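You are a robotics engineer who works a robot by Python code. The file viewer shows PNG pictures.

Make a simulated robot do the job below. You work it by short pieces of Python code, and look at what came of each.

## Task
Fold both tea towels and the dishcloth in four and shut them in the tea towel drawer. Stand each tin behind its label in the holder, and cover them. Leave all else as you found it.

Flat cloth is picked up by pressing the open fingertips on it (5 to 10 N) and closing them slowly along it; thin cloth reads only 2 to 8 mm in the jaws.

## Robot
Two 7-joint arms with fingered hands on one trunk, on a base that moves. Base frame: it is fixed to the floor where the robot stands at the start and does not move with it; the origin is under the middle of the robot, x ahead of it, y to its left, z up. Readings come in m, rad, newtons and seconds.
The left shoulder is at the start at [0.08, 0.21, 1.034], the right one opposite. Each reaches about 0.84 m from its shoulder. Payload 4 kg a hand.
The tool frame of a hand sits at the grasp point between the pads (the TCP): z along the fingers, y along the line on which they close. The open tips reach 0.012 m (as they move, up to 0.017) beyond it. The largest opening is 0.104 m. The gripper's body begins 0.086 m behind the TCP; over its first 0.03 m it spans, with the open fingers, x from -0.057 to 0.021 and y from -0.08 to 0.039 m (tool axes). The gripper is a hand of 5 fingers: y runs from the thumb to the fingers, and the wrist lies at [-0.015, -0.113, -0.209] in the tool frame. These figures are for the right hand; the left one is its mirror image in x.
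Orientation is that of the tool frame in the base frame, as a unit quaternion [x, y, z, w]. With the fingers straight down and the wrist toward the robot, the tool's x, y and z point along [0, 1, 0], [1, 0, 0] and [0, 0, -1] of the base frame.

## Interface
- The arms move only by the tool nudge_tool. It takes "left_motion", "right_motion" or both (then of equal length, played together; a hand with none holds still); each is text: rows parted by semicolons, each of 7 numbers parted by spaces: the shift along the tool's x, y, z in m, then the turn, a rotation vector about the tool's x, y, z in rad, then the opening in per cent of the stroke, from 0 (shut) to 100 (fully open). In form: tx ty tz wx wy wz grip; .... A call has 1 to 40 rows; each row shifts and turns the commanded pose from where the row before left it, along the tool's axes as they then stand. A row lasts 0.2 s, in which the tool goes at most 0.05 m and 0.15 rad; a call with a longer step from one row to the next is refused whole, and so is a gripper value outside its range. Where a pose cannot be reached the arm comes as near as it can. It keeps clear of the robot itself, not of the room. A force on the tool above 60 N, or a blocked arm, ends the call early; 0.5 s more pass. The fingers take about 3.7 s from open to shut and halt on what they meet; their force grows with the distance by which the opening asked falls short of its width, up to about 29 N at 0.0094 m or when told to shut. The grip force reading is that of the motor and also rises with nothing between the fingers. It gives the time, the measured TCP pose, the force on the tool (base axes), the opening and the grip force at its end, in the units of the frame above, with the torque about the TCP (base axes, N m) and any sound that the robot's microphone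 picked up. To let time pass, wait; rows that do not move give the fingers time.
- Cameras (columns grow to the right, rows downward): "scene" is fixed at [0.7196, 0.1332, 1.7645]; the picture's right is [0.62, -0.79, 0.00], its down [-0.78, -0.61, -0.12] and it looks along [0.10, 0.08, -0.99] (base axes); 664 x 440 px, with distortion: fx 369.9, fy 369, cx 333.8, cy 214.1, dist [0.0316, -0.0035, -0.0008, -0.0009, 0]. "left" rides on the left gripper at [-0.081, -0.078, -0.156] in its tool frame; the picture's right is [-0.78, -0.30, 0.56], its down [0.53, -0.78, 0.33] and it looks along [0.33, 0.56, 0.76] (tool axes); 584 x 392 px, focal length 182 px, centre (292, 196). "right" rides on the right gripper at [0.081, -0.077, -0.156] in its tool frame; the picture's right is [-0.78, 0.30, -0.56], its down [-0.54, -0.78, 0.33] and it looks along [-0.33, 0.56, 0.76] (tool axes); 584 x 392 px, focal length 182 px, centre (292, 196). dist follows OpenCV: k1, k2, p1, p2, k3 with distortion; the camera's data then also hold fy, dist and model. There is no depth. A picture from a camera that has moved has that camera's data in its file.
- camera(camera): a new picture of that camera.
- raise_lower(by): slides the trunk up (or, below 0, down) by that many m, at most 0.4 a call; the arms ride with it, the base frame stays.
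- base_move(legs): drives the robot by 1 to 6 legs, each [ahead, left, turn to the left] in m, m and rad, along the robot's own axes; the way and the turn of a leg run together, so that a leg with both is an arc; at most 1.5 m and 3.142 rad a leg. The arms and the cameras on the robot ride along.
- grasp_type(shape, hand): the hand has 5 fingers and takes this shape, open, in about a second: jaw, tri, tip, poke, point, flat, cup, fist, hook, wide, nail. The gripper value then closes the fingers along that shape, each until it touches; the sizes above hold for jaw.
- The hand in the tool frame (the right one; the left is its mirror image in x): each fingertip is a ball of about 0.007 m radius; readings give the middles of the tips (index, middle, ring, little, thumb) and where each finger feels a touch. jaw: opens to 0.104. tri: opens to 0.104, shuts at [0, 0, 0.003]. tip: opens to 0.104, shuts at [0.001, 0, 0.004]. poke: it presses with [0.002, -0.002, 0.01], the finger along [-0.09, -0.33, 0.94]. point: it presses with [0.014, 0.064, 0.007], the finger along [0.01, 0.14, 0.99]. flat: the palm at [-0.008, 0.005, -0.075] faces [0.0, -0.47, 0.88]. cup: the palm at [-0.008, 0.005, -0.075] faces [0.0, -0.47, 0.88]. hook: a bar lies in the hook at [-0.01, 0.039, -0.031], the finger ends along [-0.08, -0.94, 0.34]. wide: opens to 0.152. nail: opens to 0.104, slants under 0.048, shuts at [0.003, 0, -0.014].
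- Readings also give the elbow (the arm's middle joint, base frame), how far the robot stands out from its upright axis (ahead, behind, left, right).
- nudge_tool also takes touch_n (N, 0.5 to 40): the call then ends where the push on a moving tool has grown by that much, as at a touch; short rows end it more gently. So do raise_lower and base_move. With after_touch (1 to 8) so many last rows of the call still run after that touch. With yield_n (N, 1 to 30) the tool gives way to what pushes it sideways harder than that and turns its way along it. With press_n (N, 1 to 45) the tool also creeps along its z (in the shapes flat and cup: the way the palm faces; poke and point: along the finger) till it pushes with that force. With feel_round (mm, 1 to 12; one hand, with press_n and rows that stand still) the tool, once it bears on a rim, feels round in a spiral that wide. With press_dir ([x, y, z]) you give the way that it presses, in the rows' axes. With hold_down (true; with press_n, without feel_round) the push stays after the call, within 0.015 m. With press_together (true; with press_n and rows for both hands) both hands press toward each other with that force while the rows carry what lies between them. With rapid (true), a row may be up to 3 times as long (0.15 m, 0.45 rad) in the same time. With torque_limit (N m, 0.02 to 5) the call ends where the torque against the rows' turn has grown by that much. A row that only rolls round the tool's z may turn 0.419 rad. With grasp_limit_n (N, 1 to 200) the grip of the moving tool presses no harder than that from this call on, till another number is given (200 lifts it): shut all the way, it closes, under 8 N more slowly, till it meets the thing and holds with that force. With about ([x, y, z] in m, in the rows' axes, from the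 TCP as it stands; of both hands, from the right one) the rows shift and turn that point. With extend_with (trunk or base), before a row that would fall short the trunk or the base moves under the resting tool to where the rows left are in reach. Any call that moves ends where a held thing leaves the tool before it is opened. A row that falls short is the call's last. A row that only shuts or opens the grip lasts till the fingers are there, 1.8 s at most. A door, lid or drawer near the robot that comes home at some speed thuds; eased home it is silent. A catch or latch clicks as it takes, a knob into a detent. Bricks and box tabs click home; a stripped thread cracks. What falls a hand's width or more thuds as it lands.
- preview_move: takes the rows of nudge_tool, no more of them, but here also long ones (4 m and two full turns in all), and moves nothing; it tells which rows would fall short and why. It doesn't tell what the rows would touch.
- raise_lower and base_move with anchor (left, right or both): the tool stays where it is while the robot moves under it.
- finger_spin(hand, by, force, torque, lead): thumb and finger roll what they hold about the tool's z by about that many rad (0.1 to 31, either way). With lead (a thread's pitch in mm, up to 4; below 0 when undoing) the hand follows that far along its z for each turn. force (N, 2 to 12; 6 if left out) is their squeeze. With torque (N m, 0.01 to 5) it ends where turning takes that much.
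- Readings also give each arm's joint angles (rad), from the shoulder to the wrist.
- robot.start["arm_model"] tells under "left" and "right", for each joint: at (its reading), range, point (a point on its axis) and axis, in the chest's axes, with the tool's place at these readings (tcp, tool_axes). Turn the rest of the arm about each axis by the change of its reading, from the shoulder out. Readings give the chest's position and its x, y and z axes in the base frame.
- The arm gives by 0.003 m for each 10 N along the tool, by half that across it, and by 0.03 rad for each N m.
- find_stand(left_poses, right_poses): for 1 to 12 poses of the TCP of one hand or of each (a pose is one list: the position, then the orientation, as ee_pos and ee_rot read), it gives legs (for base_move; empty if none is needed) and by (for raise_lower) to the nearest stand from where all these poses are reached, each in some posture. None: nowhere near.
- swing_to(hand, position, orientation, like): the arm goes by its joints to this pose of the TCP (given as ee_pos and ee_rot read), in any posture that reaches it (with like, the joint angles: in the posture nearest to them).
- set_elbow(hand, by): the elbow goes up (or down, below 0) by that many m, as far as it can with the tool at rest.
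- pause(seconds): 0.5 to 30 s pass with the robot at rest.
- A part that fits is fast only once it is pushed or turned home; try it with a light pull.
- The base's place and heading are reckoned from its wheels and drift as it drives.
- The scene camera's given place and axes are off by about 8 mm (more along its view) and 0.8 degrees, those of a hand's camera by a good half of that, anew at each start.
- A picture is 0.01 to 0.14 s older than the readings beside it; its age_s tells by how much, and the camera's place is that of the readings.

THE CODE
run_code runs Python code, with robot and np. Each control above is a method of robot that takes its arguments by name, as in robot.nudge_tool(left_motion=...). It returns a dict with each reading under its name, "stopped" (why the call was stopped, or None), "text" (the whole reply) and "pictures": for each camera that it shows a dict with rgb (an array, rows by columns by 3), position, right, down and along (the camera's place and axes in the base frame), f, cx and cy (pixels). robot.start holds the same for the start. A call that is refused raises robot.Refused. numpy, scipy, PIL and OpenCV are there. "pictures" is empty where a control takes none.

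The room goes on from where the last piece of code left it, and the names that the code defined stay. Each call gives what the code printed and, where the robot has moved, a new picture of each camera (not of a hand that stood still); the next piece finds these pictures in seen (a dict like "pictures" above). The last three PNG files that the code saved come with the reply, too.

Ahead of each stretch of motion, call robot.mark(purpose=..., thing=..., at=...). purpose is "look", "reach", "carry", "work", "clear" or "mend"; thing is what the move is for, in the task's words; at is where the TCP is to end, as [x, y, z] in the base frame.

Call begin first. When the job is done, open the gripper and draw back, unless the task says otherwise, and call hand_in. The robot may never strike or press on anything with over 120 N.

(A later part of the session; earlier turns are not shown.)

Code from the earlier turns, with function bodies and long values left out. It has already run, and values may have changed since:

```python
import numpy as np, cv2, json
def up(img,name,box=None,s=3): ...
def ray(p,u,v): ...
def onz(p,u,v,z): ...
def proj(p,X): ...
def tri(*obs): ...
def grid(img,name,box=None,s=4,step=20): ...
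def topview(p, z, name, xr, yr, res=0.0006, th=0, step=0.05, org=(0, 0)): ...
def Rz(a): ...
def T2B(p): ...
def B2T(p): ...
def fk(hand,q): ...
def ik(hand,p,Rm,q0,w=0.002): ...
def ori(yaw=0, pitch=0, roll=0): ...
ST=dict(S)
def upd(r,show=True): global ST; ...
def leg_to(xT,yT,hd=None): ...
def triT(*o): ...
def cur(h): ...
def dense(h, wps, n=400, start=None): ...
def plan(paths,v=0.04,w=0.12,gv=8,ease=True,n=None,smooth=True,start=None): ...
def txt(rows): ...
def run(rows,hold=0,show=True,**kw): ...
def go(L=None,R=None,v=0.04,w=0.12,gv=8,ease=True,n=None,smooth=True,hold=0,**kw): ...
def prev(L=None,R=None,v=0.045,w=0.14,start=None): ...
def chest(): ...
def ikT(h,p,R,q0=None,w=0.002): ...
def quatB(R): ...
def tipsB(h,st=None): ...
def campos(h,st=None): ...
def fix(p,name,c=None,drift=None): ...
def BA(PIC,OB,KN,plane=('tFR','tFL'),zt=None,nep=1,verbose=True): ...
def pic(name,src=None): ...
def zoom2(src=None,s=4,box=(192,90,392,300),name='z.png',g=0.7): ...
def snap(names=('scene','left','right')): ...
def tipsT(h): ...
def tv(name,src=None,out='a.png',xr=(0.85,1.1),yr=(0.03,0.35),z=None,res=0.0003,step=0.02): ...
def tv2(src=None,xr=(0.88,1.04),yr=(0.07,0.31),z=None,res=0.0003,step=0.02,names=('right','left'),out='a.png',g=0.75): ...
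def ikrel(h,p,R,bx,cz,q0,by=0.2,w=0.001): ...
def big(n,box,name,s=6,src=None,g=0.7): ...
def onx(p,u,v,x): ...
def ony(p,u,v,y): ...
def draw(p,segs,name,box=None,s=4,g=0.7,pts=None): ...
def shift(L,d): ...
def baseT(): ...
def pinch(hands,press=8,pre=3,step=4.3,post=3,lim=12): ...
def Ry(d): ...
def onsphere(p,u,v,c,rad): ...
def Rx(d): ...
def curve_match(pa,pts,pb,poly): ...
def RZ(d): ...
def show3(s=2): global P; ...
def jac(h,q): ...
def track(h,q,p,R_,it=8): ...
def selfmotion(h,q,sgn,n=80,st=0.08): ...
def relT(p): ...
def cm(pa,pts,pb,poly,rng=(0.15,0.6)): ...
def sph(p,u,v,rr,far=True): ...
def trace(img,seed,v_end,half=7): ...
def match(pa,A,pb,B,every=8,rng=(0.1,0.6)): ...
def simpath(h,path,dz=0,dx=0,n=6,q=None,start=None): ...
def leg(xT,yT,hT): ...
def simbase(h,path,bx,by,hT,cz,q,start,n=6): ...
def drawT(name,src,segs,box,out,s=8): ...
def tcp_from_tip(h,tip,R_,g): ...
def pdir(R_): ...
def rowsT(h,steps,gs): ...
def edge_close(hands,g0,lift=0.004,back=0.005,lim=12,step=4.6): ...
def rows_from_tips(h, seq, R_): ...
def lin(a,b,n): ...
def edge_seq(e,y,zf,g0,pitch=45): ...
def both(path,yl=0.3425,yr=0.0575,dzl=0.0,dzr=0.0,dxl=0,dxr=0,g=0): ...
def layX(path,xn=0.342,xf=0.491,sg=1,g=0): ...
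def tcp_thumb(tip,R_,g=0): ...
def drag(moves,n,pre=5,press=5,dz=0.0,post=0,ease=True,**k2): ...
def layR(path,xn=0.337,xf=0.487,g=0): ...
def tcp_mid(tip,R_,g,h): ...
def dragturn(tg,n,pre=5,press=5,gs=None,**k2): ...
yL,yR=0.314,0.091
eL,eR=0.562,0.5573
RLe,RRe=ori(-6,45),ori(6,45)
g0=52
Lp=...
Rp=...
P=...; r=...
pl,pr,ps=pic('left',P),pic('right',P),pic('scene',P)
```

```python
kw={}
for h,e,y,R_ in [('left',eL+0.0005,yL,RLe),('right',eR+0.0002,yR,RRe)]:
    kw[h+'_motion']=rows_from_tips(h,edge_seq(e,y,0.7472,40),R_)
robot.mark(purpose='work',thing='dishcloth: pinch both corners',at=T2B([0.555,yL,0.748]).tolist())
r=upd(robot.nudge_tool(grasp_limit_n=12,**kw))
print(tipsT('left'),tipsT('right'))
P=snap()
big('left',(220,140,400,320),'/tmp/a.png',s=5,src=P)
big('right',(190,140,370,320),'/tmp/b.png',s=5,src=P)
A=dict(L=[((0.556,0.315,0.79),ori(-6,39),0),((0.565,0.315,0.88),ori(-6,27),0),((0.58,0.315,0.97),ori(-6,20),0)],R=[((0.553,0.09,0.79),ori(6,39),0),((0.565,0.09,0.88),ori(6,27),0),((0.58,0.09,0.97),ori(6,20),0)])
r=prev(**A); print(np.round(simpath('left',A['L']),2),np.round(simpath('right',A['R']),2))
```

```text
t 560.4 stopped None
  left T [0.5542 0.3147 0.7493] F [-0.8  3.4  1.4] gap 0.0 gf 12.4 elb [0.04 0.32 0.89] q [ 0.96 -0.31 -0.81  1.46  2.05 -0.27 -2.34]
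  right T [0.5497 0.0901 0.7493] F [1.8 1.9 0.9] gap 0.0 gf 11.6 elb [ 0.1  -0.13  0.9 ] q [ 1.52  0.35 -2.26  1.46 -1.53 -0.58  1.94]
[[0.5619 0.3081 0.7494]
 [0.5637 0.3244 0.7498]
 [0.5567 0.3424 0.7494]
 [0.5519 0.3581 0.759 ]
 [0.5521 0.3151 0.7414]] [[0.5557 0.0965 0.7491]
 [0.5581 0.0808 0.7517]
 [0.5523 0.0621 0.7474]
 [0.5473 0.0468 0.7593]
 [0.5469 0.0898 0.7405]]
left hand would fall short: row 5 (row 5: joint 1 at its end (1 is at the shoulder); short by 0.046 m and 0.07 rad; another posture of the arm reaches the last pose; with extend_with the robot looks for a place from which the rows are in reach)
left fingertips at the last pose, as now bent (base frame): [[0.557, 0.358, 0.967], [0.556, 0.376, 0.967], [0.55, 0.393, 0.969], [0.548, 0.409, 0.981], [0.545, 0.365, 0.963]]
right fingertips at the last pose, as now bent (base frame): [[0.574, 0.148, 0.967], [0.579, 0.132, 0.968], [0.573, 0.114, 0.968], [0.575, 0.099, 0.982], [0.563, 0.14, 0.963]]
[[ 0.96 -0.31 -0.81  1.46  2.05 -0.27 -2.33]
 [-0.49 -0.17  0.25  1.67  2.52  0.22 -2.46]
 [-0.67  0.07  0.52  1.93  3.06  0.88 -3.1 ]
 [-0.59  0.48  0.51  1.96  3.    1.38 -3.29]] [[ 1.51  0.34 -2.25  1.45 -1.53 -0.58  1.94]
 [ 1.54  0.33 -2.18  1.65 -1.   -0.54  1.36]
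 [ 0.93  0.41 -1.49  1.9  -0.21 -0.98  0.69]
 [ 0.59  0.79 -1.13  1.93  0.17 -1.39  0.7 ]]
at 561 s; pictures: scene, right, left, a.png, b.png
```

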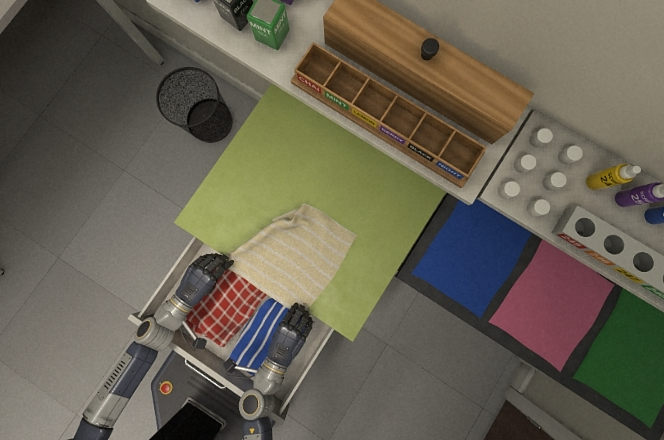

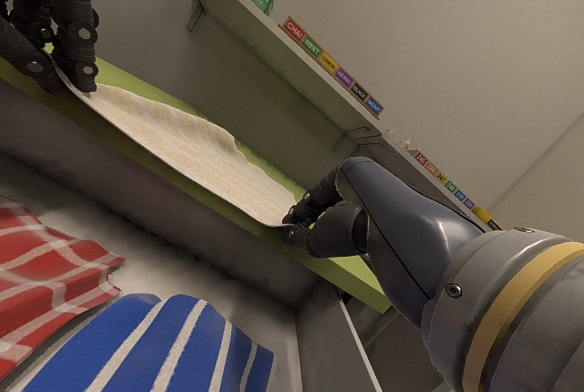

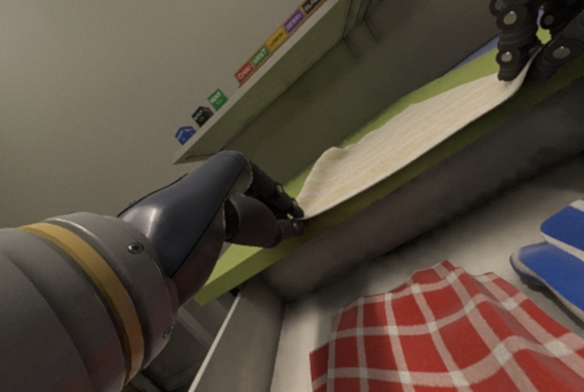

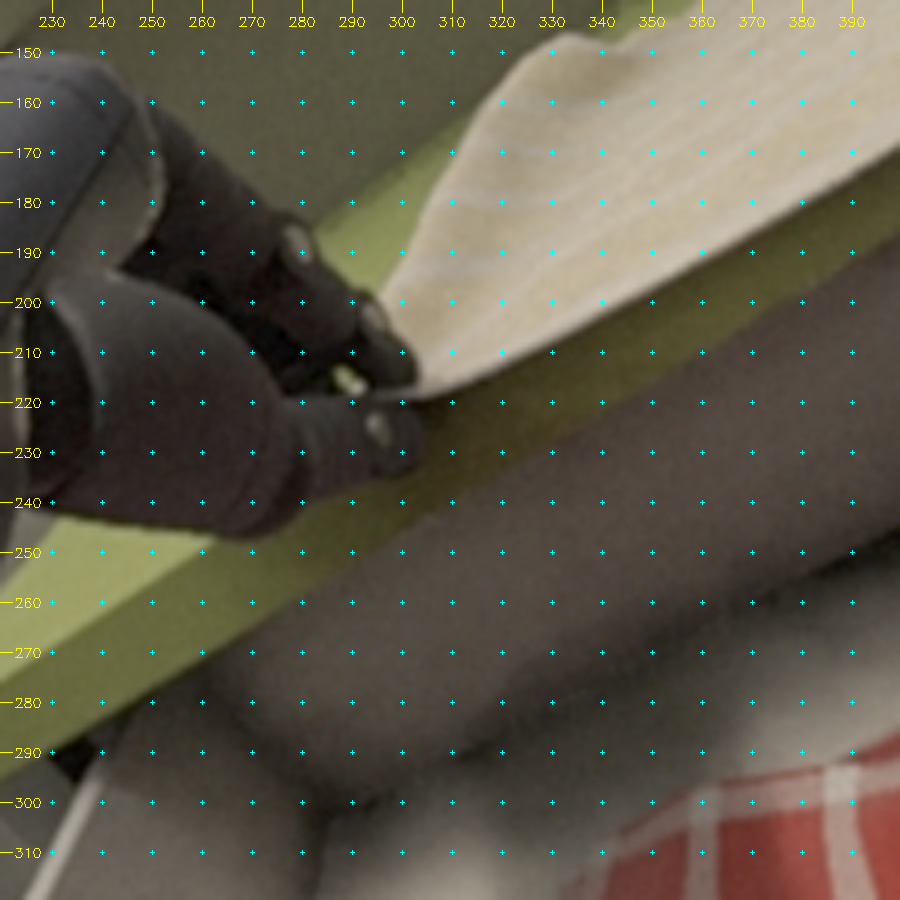

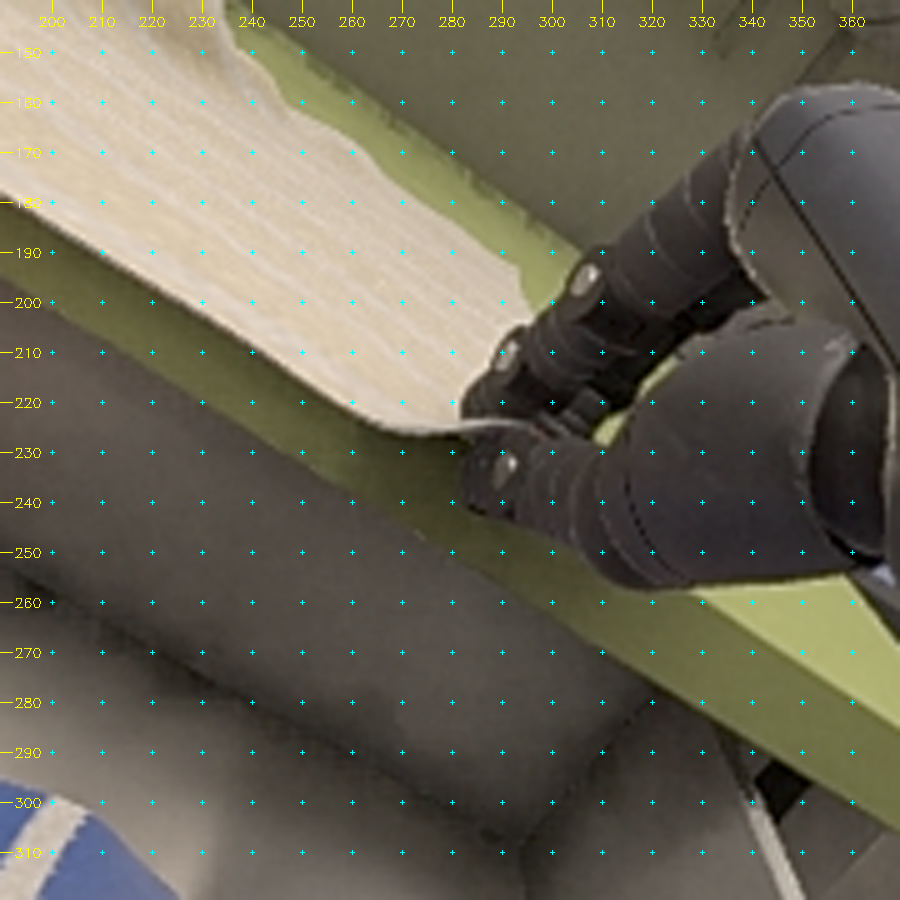

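```python
for y1,y2 in [(-16,-14),(-22,-16),(-28,-20)]:
    Lp=[((0.555,0.315,0.765),ori(y1*0.7,42),0),((0.556,0.315,0.79),ori(y1,37),0),((0.565,0.315,0.88),ori(y2,27),0),((0.58,0.315,0.97),ori(-6,20),0)]
    print(y1);print(np.round(simpath('left',Lp,n=12),2)); r=prev(L=Lp,v=0.02,w=0.06)
q=np.array(ST['left_joint angles'])
for sg in (1,-1):
    o=selfmotion('left',q,sg,n=60)
    print(sg);[print(np.round(a,2),np.round(relT(b),2)) for a,b in o[4::6]]
```

```text
-16
[[ 0.96 -0.31 -0.81  1.46  2.05 -0.27 -2.33]
 [ 0.55 -0.2  -0.52  1.55  1.48 -0.21 -1.62]
 [ 0.66 -0.17 -0.59  1.67  0.85 -0.42 -1.  ]
 [ 0.69  0.11 -0.82  1.92  0.19 -0.88 -0.1 ]
 [ 0.45  0.55 -0.76  1.96  0.1  -1.39  0.36]]
every row is in reach
left fingertips at the last pose, as now bent (base frame): [[0.557, 0.359, 0.967], [0.556, 0.377, 0.967], [0.55, 0.394, 0.969], [0.548, 0.409, 0.981], [0.545, 0.365, 0.963]]
-22
[[ 0.96 -0.31 -0.81  1.46  2.05 -0.27 -2.33]
 [ 0.59 -0.19 -0.5   1.54  1.46 -0.33 -1.61]
 [ 0.6  -0.12 -0.49  1.64  1.02 -0.55 -1.15]
 [ 0.55  0.1  -0.63  1.91  0.26 -0.89 -0.19]
 [ 0.35  0.51 -0.62  1.96  0.07 -1.4   0.29]]
every row is in reach
left fingertips at the last pose, as now bent (base frame): [[0.557, 0.359, 0.967], [0.556, 0.377, 0.968], [0.55, 0.394, 0.969], [0.548, 0.409, 0.981], [0.545, 0.365, 0.963]]
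-28
[[ 0.96 -0.31 -0.81  1.46  2.05 -0.27 -2.33]
 [ 0.6  -0.16 -0.48  1.52  1.45 -0.45 -1.61]
 [ 0.6  -0.07 -0.45  1.6   1.12 -0.68 -1.25]
 [ 0.51  0.11 -0.55  1.89  0.39 -0.91 -0.33]
 [ 0.29  0.49 -0.55  1.96  0.05 -1.4   0.26]]
every row is in reach
left fingertips at the last pose, as now bent (base frame): [[0.557, 0.358, 0.967], [0.556, 0.376, 0.967], [0.55, 0.394, 0.969], [0.548, 0.409, 0.981], [0.545, 0.365, 0.963]]
1
[ 0.76 -0.26 -0.71  1.46  2.31 -0.21 -2.52] [0.04 0.34 0.89]
[ 0.56 -0.22 -0.57  1.46  2.63 -0.17 -2.77] [0.04 0.36 0.89]
[ 0.36 -0.2  -0.44  1.46  2.95 -0.15 -3.04] [0.04 0.38 0.88]
[ 0.16 -0.19 -0.29  1.46  3.26 -0.15 -3.31] [0.04 0.39 0.88]
[-0.06 -0.18 -0.11  1.46  3.56 -0.16 -3.56] [0.04 0.4  0.88]
[-0.32 -0.18  0.09  1.46  3.82 -0.19 -3.78] [0.04 0.42 0.88]
[-0.61 -0.19  0.32  1.46  4.06 -0.23 -3.97] [0.05 0.44 0.88]
[-0.93 -0.22  0.55  1.46  4.28 -0.29 -4.11] [0.05 0.46 0.89]
[-1.27 -0.28  0.76  1.46  4.5  -0.39 -4.21] [0.07 0.49 0.89]
[-1.61 -0.41  0.89  1.46  4.72 -0.56 -4.25] [0.1  0.53 0.9 ]
-1
[ 1.19 -0.4  -0.89  1.46  1.8  -0.38 -2.21] [0.05 0.28 0.9 ]
[ 1.47 -0.57 -0.9   1.46  1.52 -0.59 -2.17] [0.08 0.23 0.93]
[ 1.73 -0.76 -0.83  1.46  1.29 -0.84 -2.23] [0.13 0.18 0.97]
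[ 1.98 -0.94 -0.7   1.46  1.07 -1.08 -2.35] [0.2  0.16 1.01]
[ 2.22 -1.09 -0.55  1.46  0.84 -1.29 -2.51] [0.27 0.17 1.05]
[ 2.47 -1.2  -0.37  1.46  0.6  -1.45 -2.7 ] [0.33 0.21 1.08]
[ 2.72 -1.27 -0.17  1.46  0.34 -1.56 -2.92] [0.38 0.27 1.1 ]
[ 2.97 -1.28  0.02  1.46  0.07 -1.61 -3.15] [0.4  0.35 1.11]
[ 3.21 -1.26  0.21  1.46 -0.21 -1.59 -3.39] [0.4  0.42 1.1 ]
[ 3.46 -1.18  0.4   1.46 -0.47 -1.51 -3.61] [0.38 0.49 1.08]
at 561 s; pictures: scene
```

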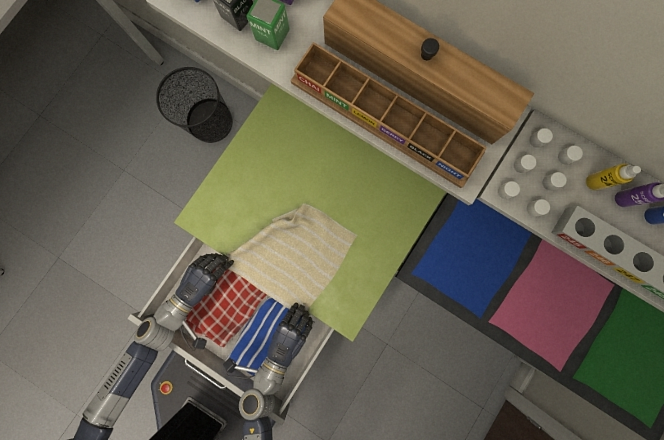

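```python
A=dict(L=[((0.555,0.315,0.766),ori(-15,42),0),((0.556,0.315,0.79),ori(-21,37),0),((0.565,0.315,0.88),ori(-15,27),0),((0.58,0.315,0.965),ori(-6,20),0),((0.588,0.315,1.015),ori(-5,19),0)],
       R=[((0.551,0.09,0.766),ori(6,42),0),((0.553,0.09,0.79),ori(6,38),0),((0.565,0.09,0.88),ori(6,27),0),((0.58,0.09,0.965),ori(6,20),0),((0.588,0.09,1.015),ori(5,19),0)])
r=prev(**A,v=0.025,w=0.08)
if 'fall short' not in r['text']:
    robot.mark(purpose='work',thing='dishcloth: lift it to hang open',at=T2B([0.588,0.315,1.015]).tolist())
    r=go(**A,v=0.025,w=0.08,hold=1)
    P=snap()
    big('left',(250,40,584,392),'/tmp/a.png',s=3,src=P)
    big('right',(0,40,330,392),'/tmp/b.png',s=3,src=P)
```

```text
every row is in reach
left fingertips at the last pose, as now bent (base frame): [[0.565, 0.36, 1.012], [0.564, 0.378, 1.012], [0.557, 0.395, 1.014], [0.555, 0.41, 1.026], [0.552, 0.366, 1.008]]
right fingertips at the last pose, as now bent (base frame): [[0.581, 0.149, 1.012], [0.586, 0.133, 1.013], [0.58, 0.114, 1.014], [0.581, 0.099, 1.027], [0.57, 0.141, 1.008]]
t 564.7 stopped None
  left T [0.588  0.3167 1.0146] F [-1.4  1.2  0.8] gap 0.0 gf 12.0 elb [0.28 0.46 0.93] q [ 0.27  0.67 -0.55  1.95  0.11 -1.56  0.32]
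  right T [0.5868 0.0915 1.0147] F [-0.4  2.2 -0.9] gap 0.0 gf 12.1 elb [ 0.31 -0.16  1.  ] q [ 0.53  0.96 -1.06  1.92  0.3  -1.51  0.75]
  >> ["left joints allow a turn about the tool's z of: [3.665, -3.316]", "right joints allow a turn about the tool's z of: [0.873, -3.665]"]
at 566 s; pictures: scene, right, left, a.png, b.png
```

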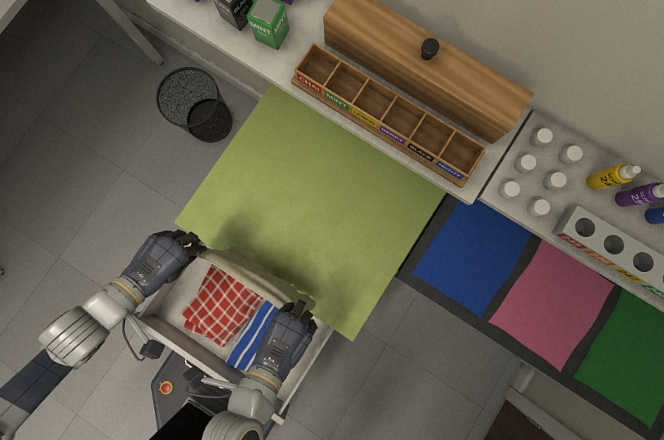

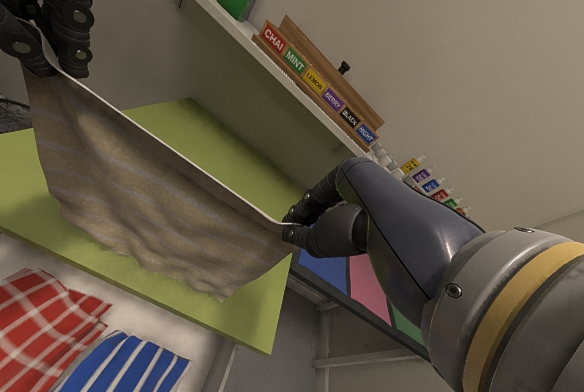

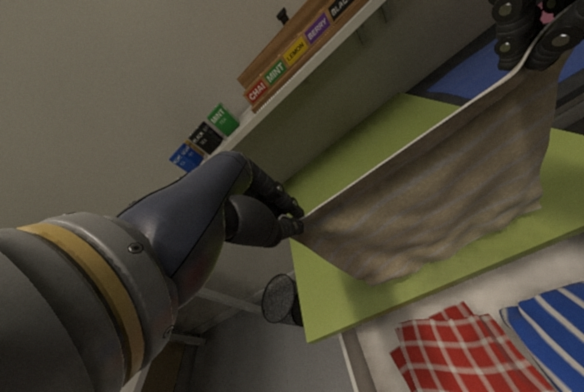

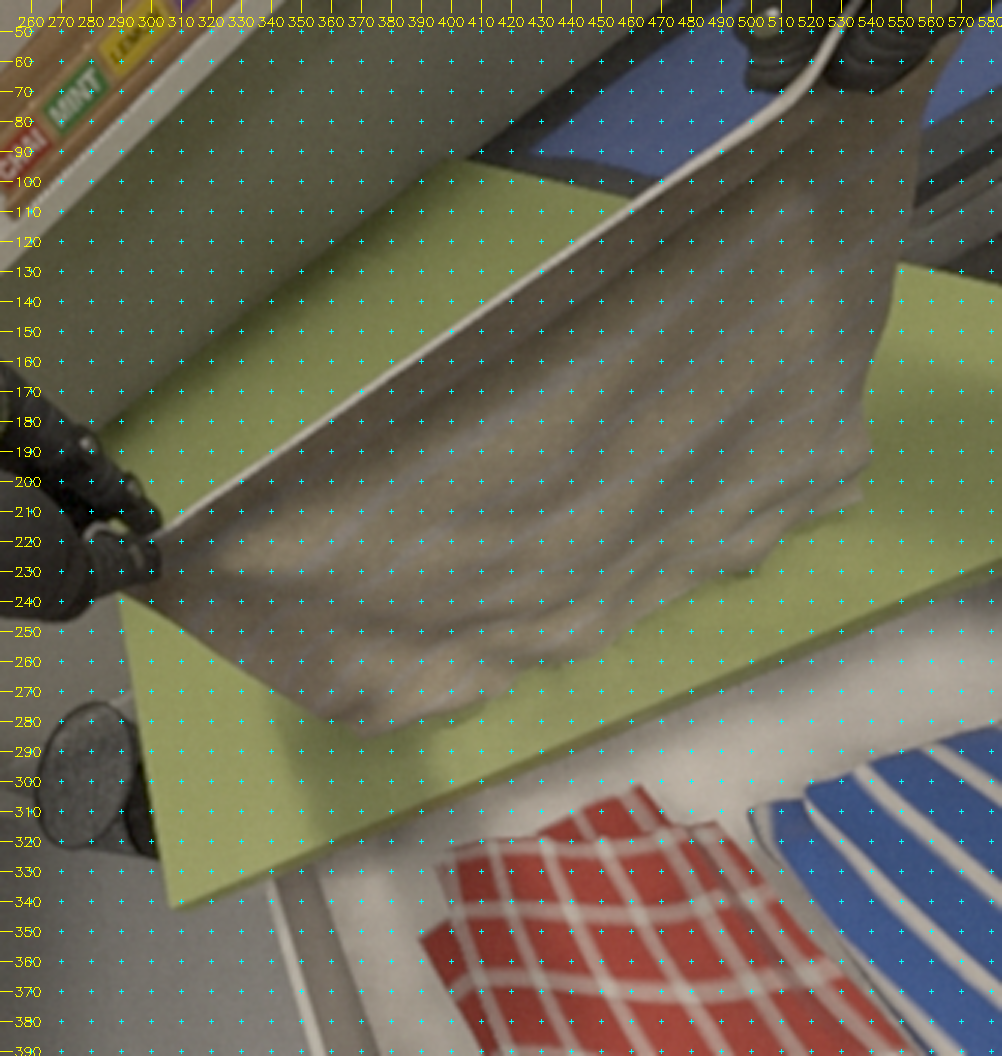

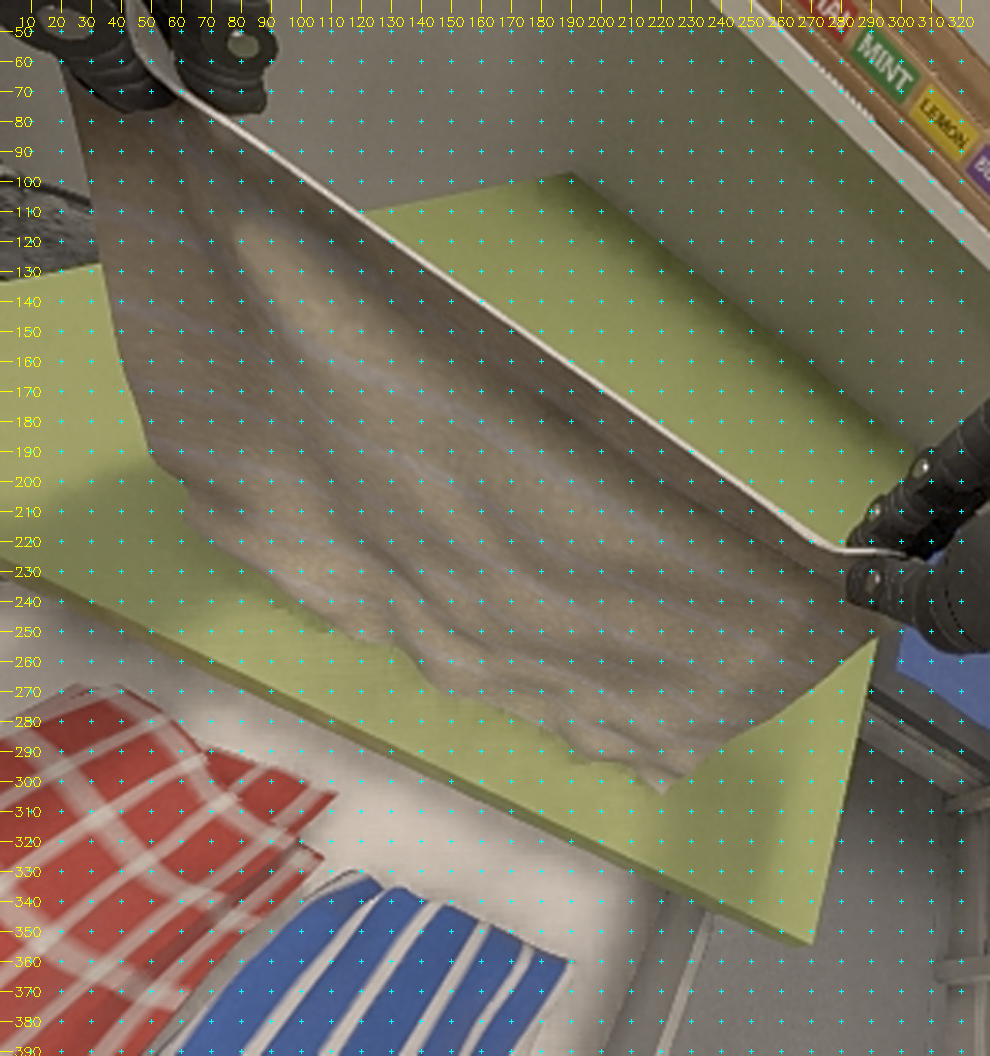

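```python
P=snap()
pl,pr=pic('left',P),pic('right',P)
print(triT((pl,537,205),(pr,220,304)),triT((pl,373,284),(pr,62,215)),triT((pl,500,231),(pr,192,292)))
print('table',B2T(onz(pl,307,342,0.741)),B2T(onz(pr,270,354,0.741)))
big('left',(330,170,570,310),'/tmp/a.png',s=4,src=P)
big('right',(30,170,270,320),'/tmp/b.png',s=4,src=P)
big('scene',(180,215,340,345),'/tmp/c.png',s=6,src=P)
```

```text
(array([0.5888, 0.0582, 0.7651]), [0.004, 0.004]) (array([0.5835, 0.3134, 0.8041]), [0.0004, 0.0004]) (array([0.59  , 0.1096, 0.7465]), [0.0009, 0.0009])
table [0.5676 0.5036 0.741 ] [ 0.5539 -0.0818  0.741 ]
at 566 s; pictures: a.png, b.png, c.png
```

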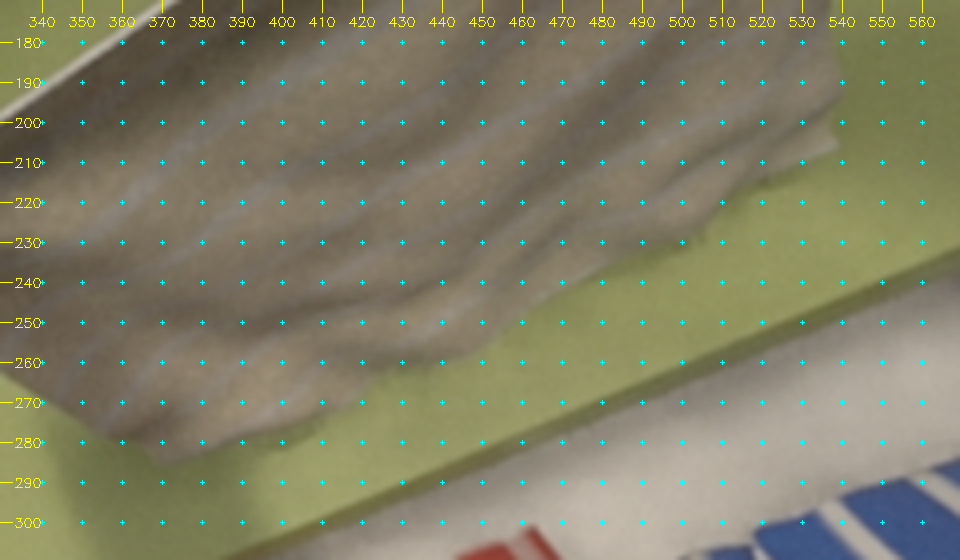

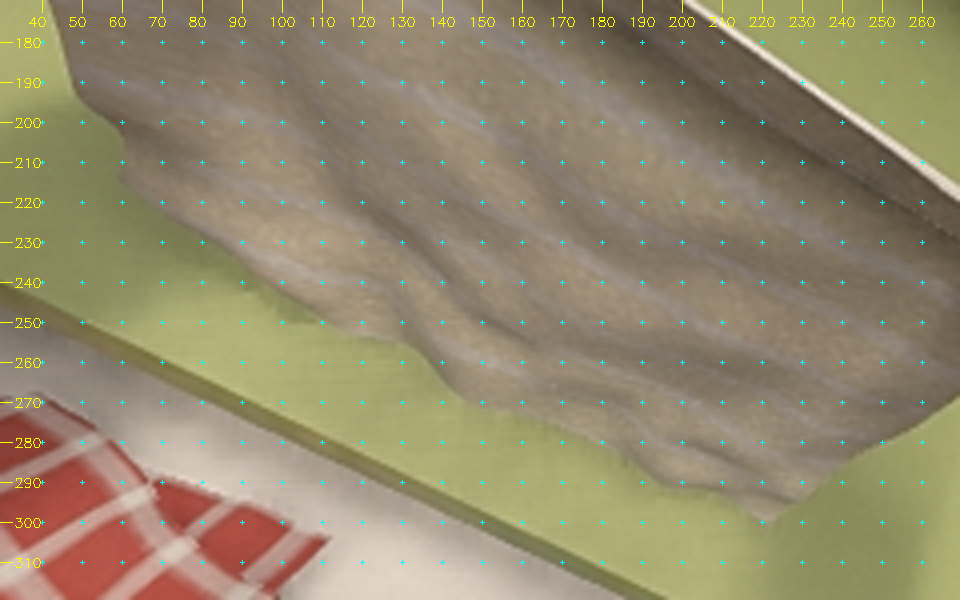

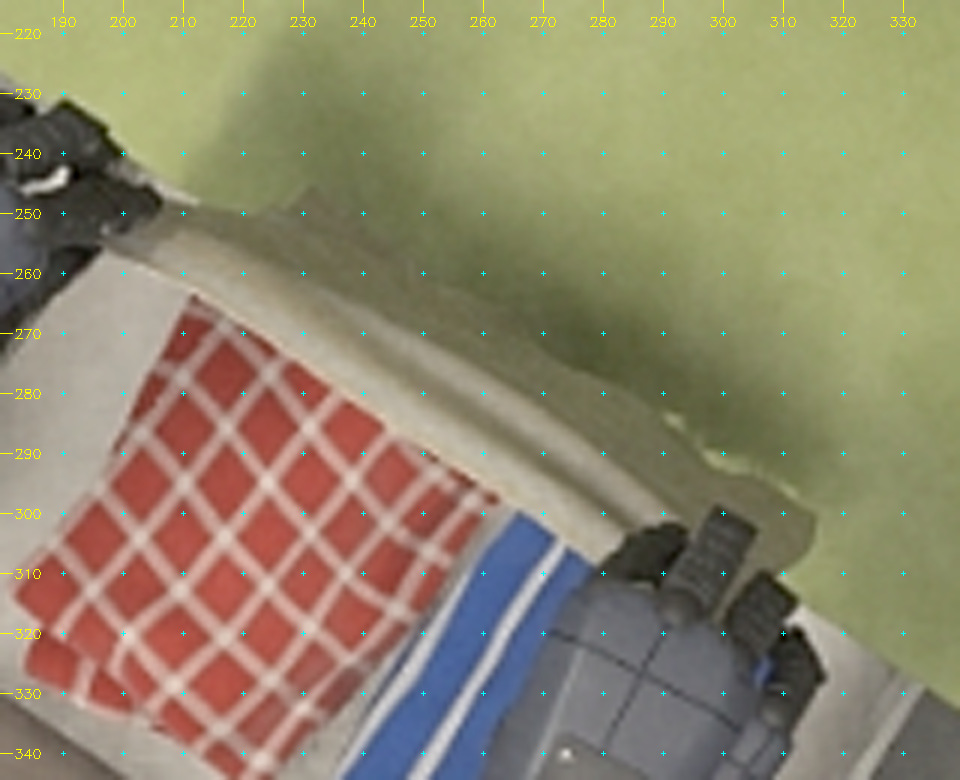

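```python
def both2(path,yl=0.3155,yr=0.0905,yw=5,g=0):
    return dict(L=[((x,yl,z),ori(-yw,p),g) for x,z,p in path],R=[((x,yr,z),ori(yw,p),g) for x,z,p in path])
A=both2([(0.607,1.008,18),(0.637,0.987,17),(0.665,0.947,15),(0.695,0.909,14),(0.716,0.878,16)])
r=prev(**A)
if 'fall short' not in r['text']:
    robot.mark(purpose='work',thing='dishcloth: first fold',at=T2B([0.625,0.3155,0.762]).tolist())
    r=go(**A,v=0.018)
    P=snap()
    tv('left',P,'/tmp/a.png',xr=(0.53,0.80),yr=(0.13,0.40),z=0.742,res=0.0004,step=0.02)
    tv('right',P,'/tmp/b.png',xr=(0.53,0.80),yr=(0.0,0.27),z=0.742,res=0.0004,step=0.02)
```

```text
every row is in reach
left fingertips at the last pose, as now bent (base frame): [[0.693, 0.369, 0.875], [0.689, 0.387, 0.875], [0.685, 0.404, 0.877], [0.683, 0.419, 0.889], [0.68, 0.375, 0.872]]
right fingertips at the last pose, as now bent (base frame): [[0.711, 0.159, 0.875], [0.714, 0.142, 0.876], [0.71, 0.124, 0.877], [0.711, 0.11, 0.89], [0.7, 0.152, 0.872]]
t 569.1 stopped None
  left T [0.7156 0.3151 0.8772] F [-1.1  0.3 -0.1] gap 0.0 gf 11.9 elb [0.29 0.44 0.94] q [ 0.19  0.71 -0.52  1.28  0.11 -1.    0.29]
  right T [0.7165 0.0893 0.8775] F [-1.2  1.8  1.8] gap 0.0 gf 12.6 elb [ 0.32 -0.12  0.99] q [ 0.38  0.93 -1.09  1.25  0.27 -0.96  0.67]
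  >> ["left joints allow a turn about the tool's z of: [1.745, -1.92]", "right joints allow a turn about the tool's z of: [1.745, -1.745]"]
at 569 s; pictures: scene, right, left, a.png, b.png
```

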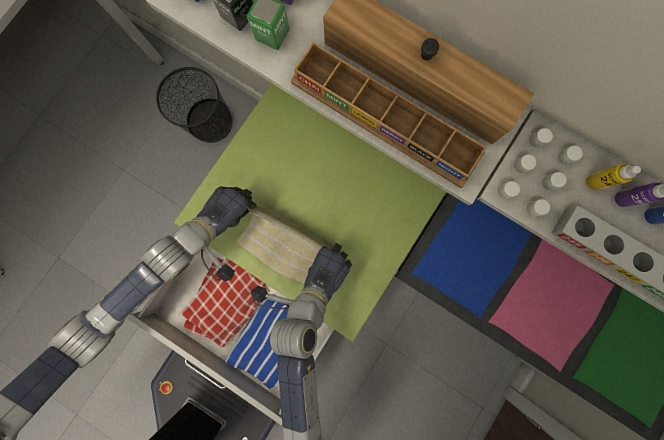

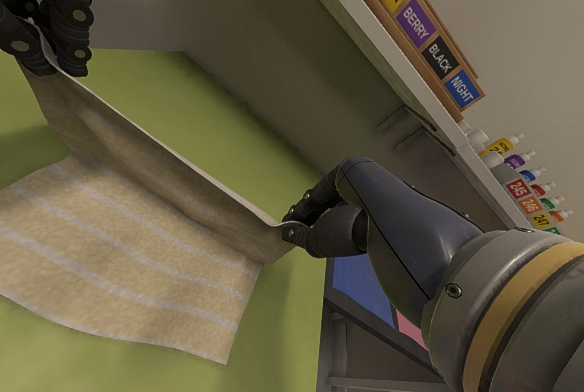

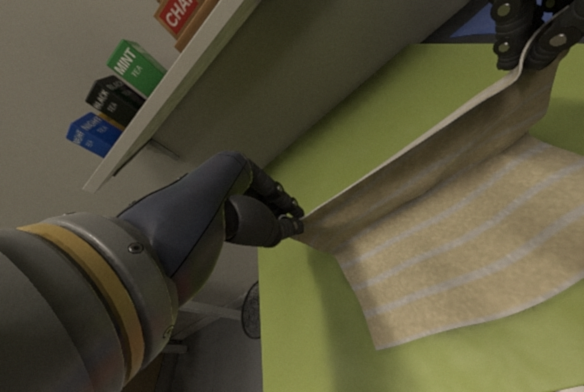

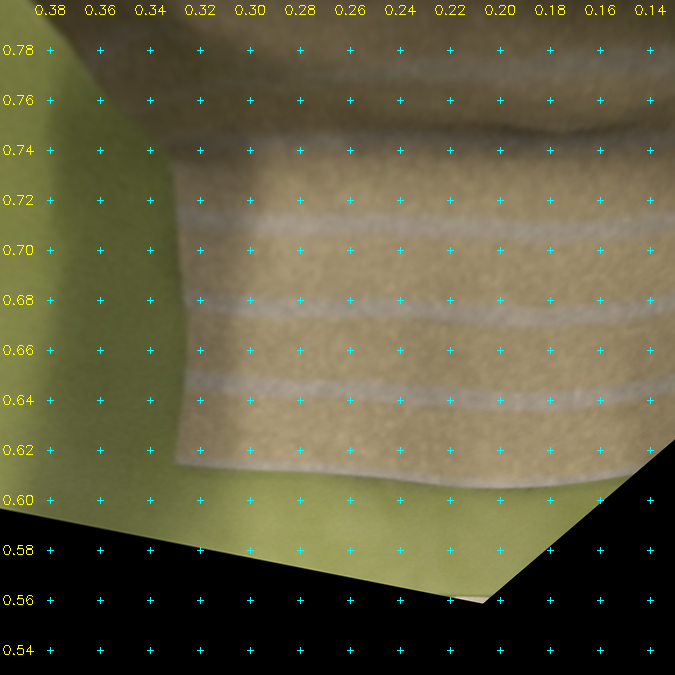

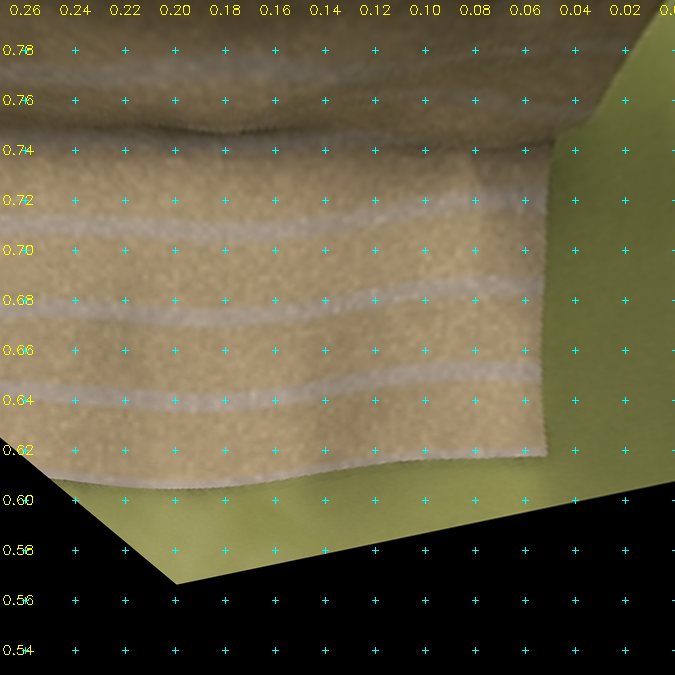

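```python
Lp=[((0.712,0.312,0.848),ori(-5,18),0),((0.688,0.308,0.815),ori(-5,22),0),((0.667,0.305,0.792),ori(-5,26),0)]
Rp=[((0.713,0.086,0.848),ori(5,18),0),((0.690,0.082,0.815),ori(5,22),0),((0.669,0.079,0.792),ori(5,26),0)]
r=prev(L=Lp,R=Rp)
if 'fall short' not in r['text']:
    r=go(L=Lp,R=Rp,v=0.016)
    P=snap()
    big('left',(240,130,480,330),'/tmp/a.png',s=4,src=P)
    big('right',(130,130,370,330),'/tmp/b.png',s=4,src=P)
    pl,pr=pic('left',P),pic('right',P)
```

```text
every row is in reach
left fingertips at the last pose, as now bent (base frame): [[0.646, 0.355, 0.791], [0.642, 0.373, 0.791], [0.638, 0.39, 0.792], [0.634, 0.405, 0.804], [0.634, 0.361, 0.786]]
right fingertips at the last pose, as now bent (base frame): [[0.666, 0.145, 0.791], [0.667, 0.128, 0.791], [0.664, 0.11, 0.791], [0.664, 0.095, 0.804], [0.655, 0.138, 0.787]]
t 571.5 stopped None
  left T [0.6672 0.3044 0.7918] F [-1.8  1.7  0.7] gap 0.0 gf 11.8 elb [0.19 0.43 0.89] q [ 0.23  0.34 -0.53  1.36 -0.16 -0.59  0.38]
  right T [0.6693 0.0792 0.7921] F [2.1 1.6 1.6] gap 0.0 gf 12.0 elb [ 0.22 -0.12  0.91] q [ 0.57  0.53 -1.18  1.35 -0.23 -0.64  0.83]
  >> ["left joints allow a turn about the tool's z of: [3.316, -2.793]", "right joints allow a turn about the tool's z of: [2.793, -5.934]"]
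at 572 s; pictures: scene, right, left, a.png, b.png
```

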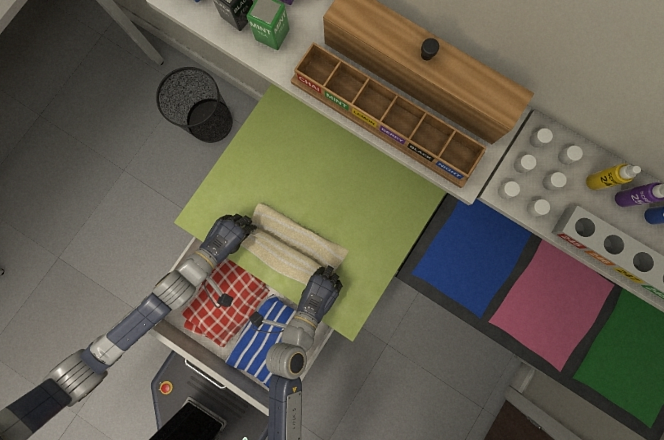

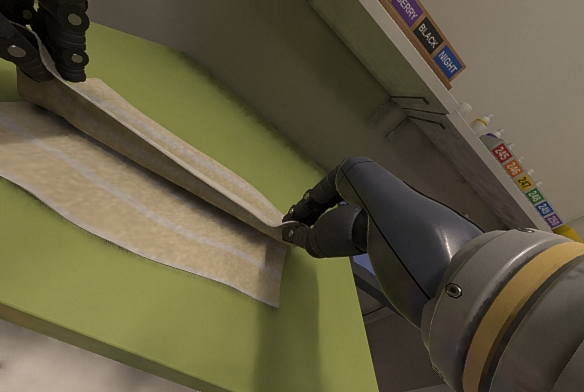

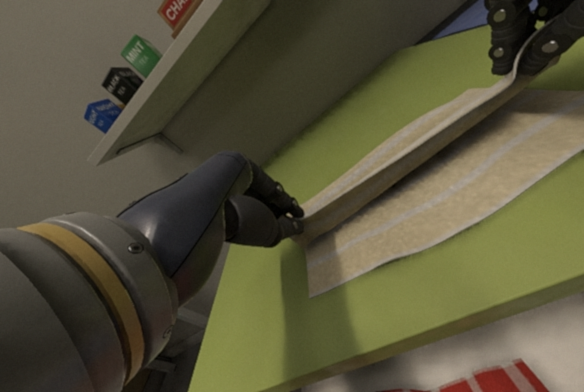

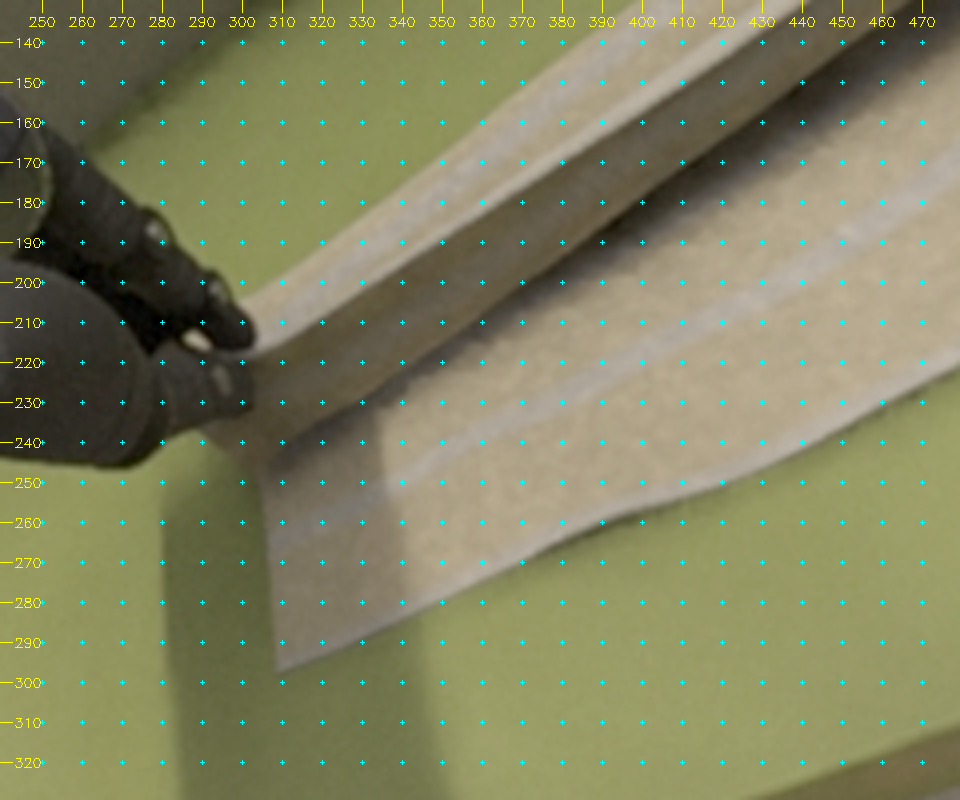

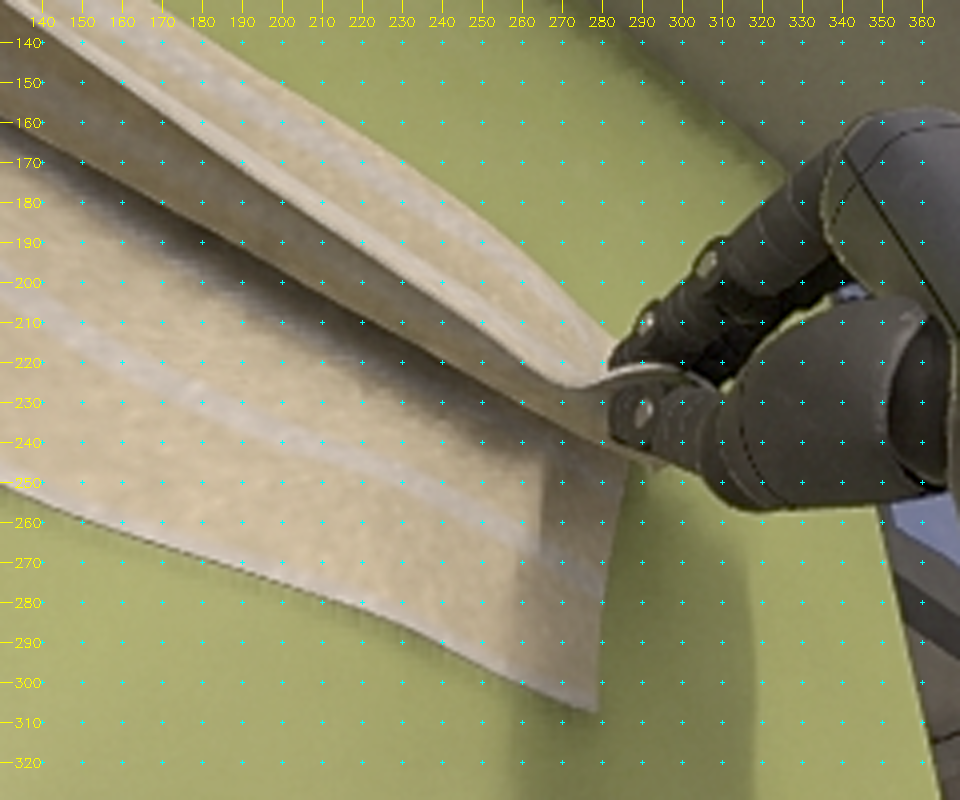

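```python
L=[((0.647,0.304,0.775),ori(-5,29),0),((0.632,0.304,0.7615),ori(-5,31),0)]
R=[((0.650,0.078,0.775),ori(5,29),0),((0.636,0.078,0.7615),ori(5,31),0)]
L2=[((0.632,0.304,0.7665),ori(-5,31),20),((0.613,0.304,0.778),ori(-5,27),24),((0.615,0.31,0.835),ori(-16,12),36)]
R2=[((0.636,0.078,0.7665),ori(5,31),20),((0.617,0.078,0.778),ori(5,27),24),((0.60,0.07,0.835),ori(16,12),36)]
r=prev(L=L+L2,R=R+R2);print(np.round(simpath('left',L+L2),2),np.round(simpath('right',R+R2),2))
if 'fall short' not in r['text']:
    r=go(L=L,R=R,v=0.014,w=0.08)
    robot.mark(purpose='clear',thing='dishcloth',at=T2B([0.615,0.31,0.835]).tolist())
    r=go(L=L2,R=R2,v=0.02,gv=6)
    P=snap()
    tv('scene',P,'/tmp/a.png',xr=(0.55,0.82),yr=(0.0,0.38),z=0.745,res=0.0004)
    tv('left',P,'/tmp/b.png',xr=(0.55,0.82),yr=(0.10,0.38),z=0.744,res=0.0004)
    tv('right',P,'/tmp/c.png',xr=(0.55,0.82),yr=(0.0,0.28),z=0.744,res=0.0004)
```

```text
every row is in reach
left fingertips at the last pose, as now bent (base frame): [[0.592, 0.354, 0.832], [0.591, 0.373, 0.833], [0.59, 0.39, 0.835], [0.593, 0.405, 0.848], [0.58, 0.362, 0.83]]
right fingertips at the last pose, as now bent (base frame): [[0.596, 0.131, 0.831], [0.6, 0.114, 0.832], [0.601, 0.096, 0.834], [0.606, 0.082, 0.847], [0.586, 0.122, 0.831]]
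[[ 0.23  0.34 -0.53  1.36 -0.16 -0.58  0.38]
 [ 0.24  0.23 -0.52  1.38 -0.27 -0.47  0.42]
 [ 0.23  0.16 -0.49  1.39 -0.36 -0.38  0.47]
 [ 0.24  0.16 -0.5   1.41 -0.34 -0.39  0.45]
 [ 0.27  0.13 -0.52  1.52 -0.24 -0.54  0.34]
 [ 0.33  0.41 -0.55  1.59  0.24 -1.07 -0.02]] [[ 0.56  0.54 -1.17  1.34 -0.23 -0.64  0.84]
 [ 0.64  0.41 -1.18  1.37 -0.39 -0.55  0.86]
 [ 0.69  0.31 -1.17  1.37 -0.53 -0.46  0.89]
 [ 0.69  0.31 -1.18  1.39 -0.51 -0.48  0.88]
 [ 0.78  0.31 -1.26  1.5  -0.34 -0.61  0.73]
 [ 0.79  0.68 -1.32  1.64  0.36 -0.98  0.41]]
t 572.9 stopped None
  left T [0.6317 0.3044 0.7619] F [-1.2  1.5  0. ] gap 0.0 gf 11.8 elb [0.14 0.41 0.88] q [ 0.22  0.15 -0.49  1.4  -0.37 -0.38  0.48]
  right T [0.6359 0.0783 0.7615] F [0.9 3.  0.3] gap 0.0 gf 12.2 elb [ 0.16 -0.09  0.89] q [ 0.69  0.3  -1.16  1.37 -0.52 -0.46  0.88]
  >> ["left joints allow a turn about the tool's z of: [0.0, 0.0]", "right joints allow a turn about the tool's z of: [2.793, -5.76]"]
t 575.7 stopped None
  left T [0.6155 0.3094 0.8354] F [-0.6  1.9  0.3] gap 0.0351 gf 0.1 elb [0.2  0.44 0.89] q [ 0.32  0.4  -0.54  1.59  0.24 -1.08 -0.02]
  right T [0.5992 0.07   0.8351] F [0.6 2.6 0.2] gap 0.0381 gf 0.1 elb [ 0.22 -0.17  0.94] q [ 0.8   0.68 -1.32  1.65  0.36 -0.98  0.4 ]
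  >> ["left joints allow a turn about the tool's z of: [2.967, -3.142]", "right joints allow a turn about the tool's z of: [3.142, -3.142]"]
at 576 s; pictures: scene, right, left, a.png, b.png, c.png
```

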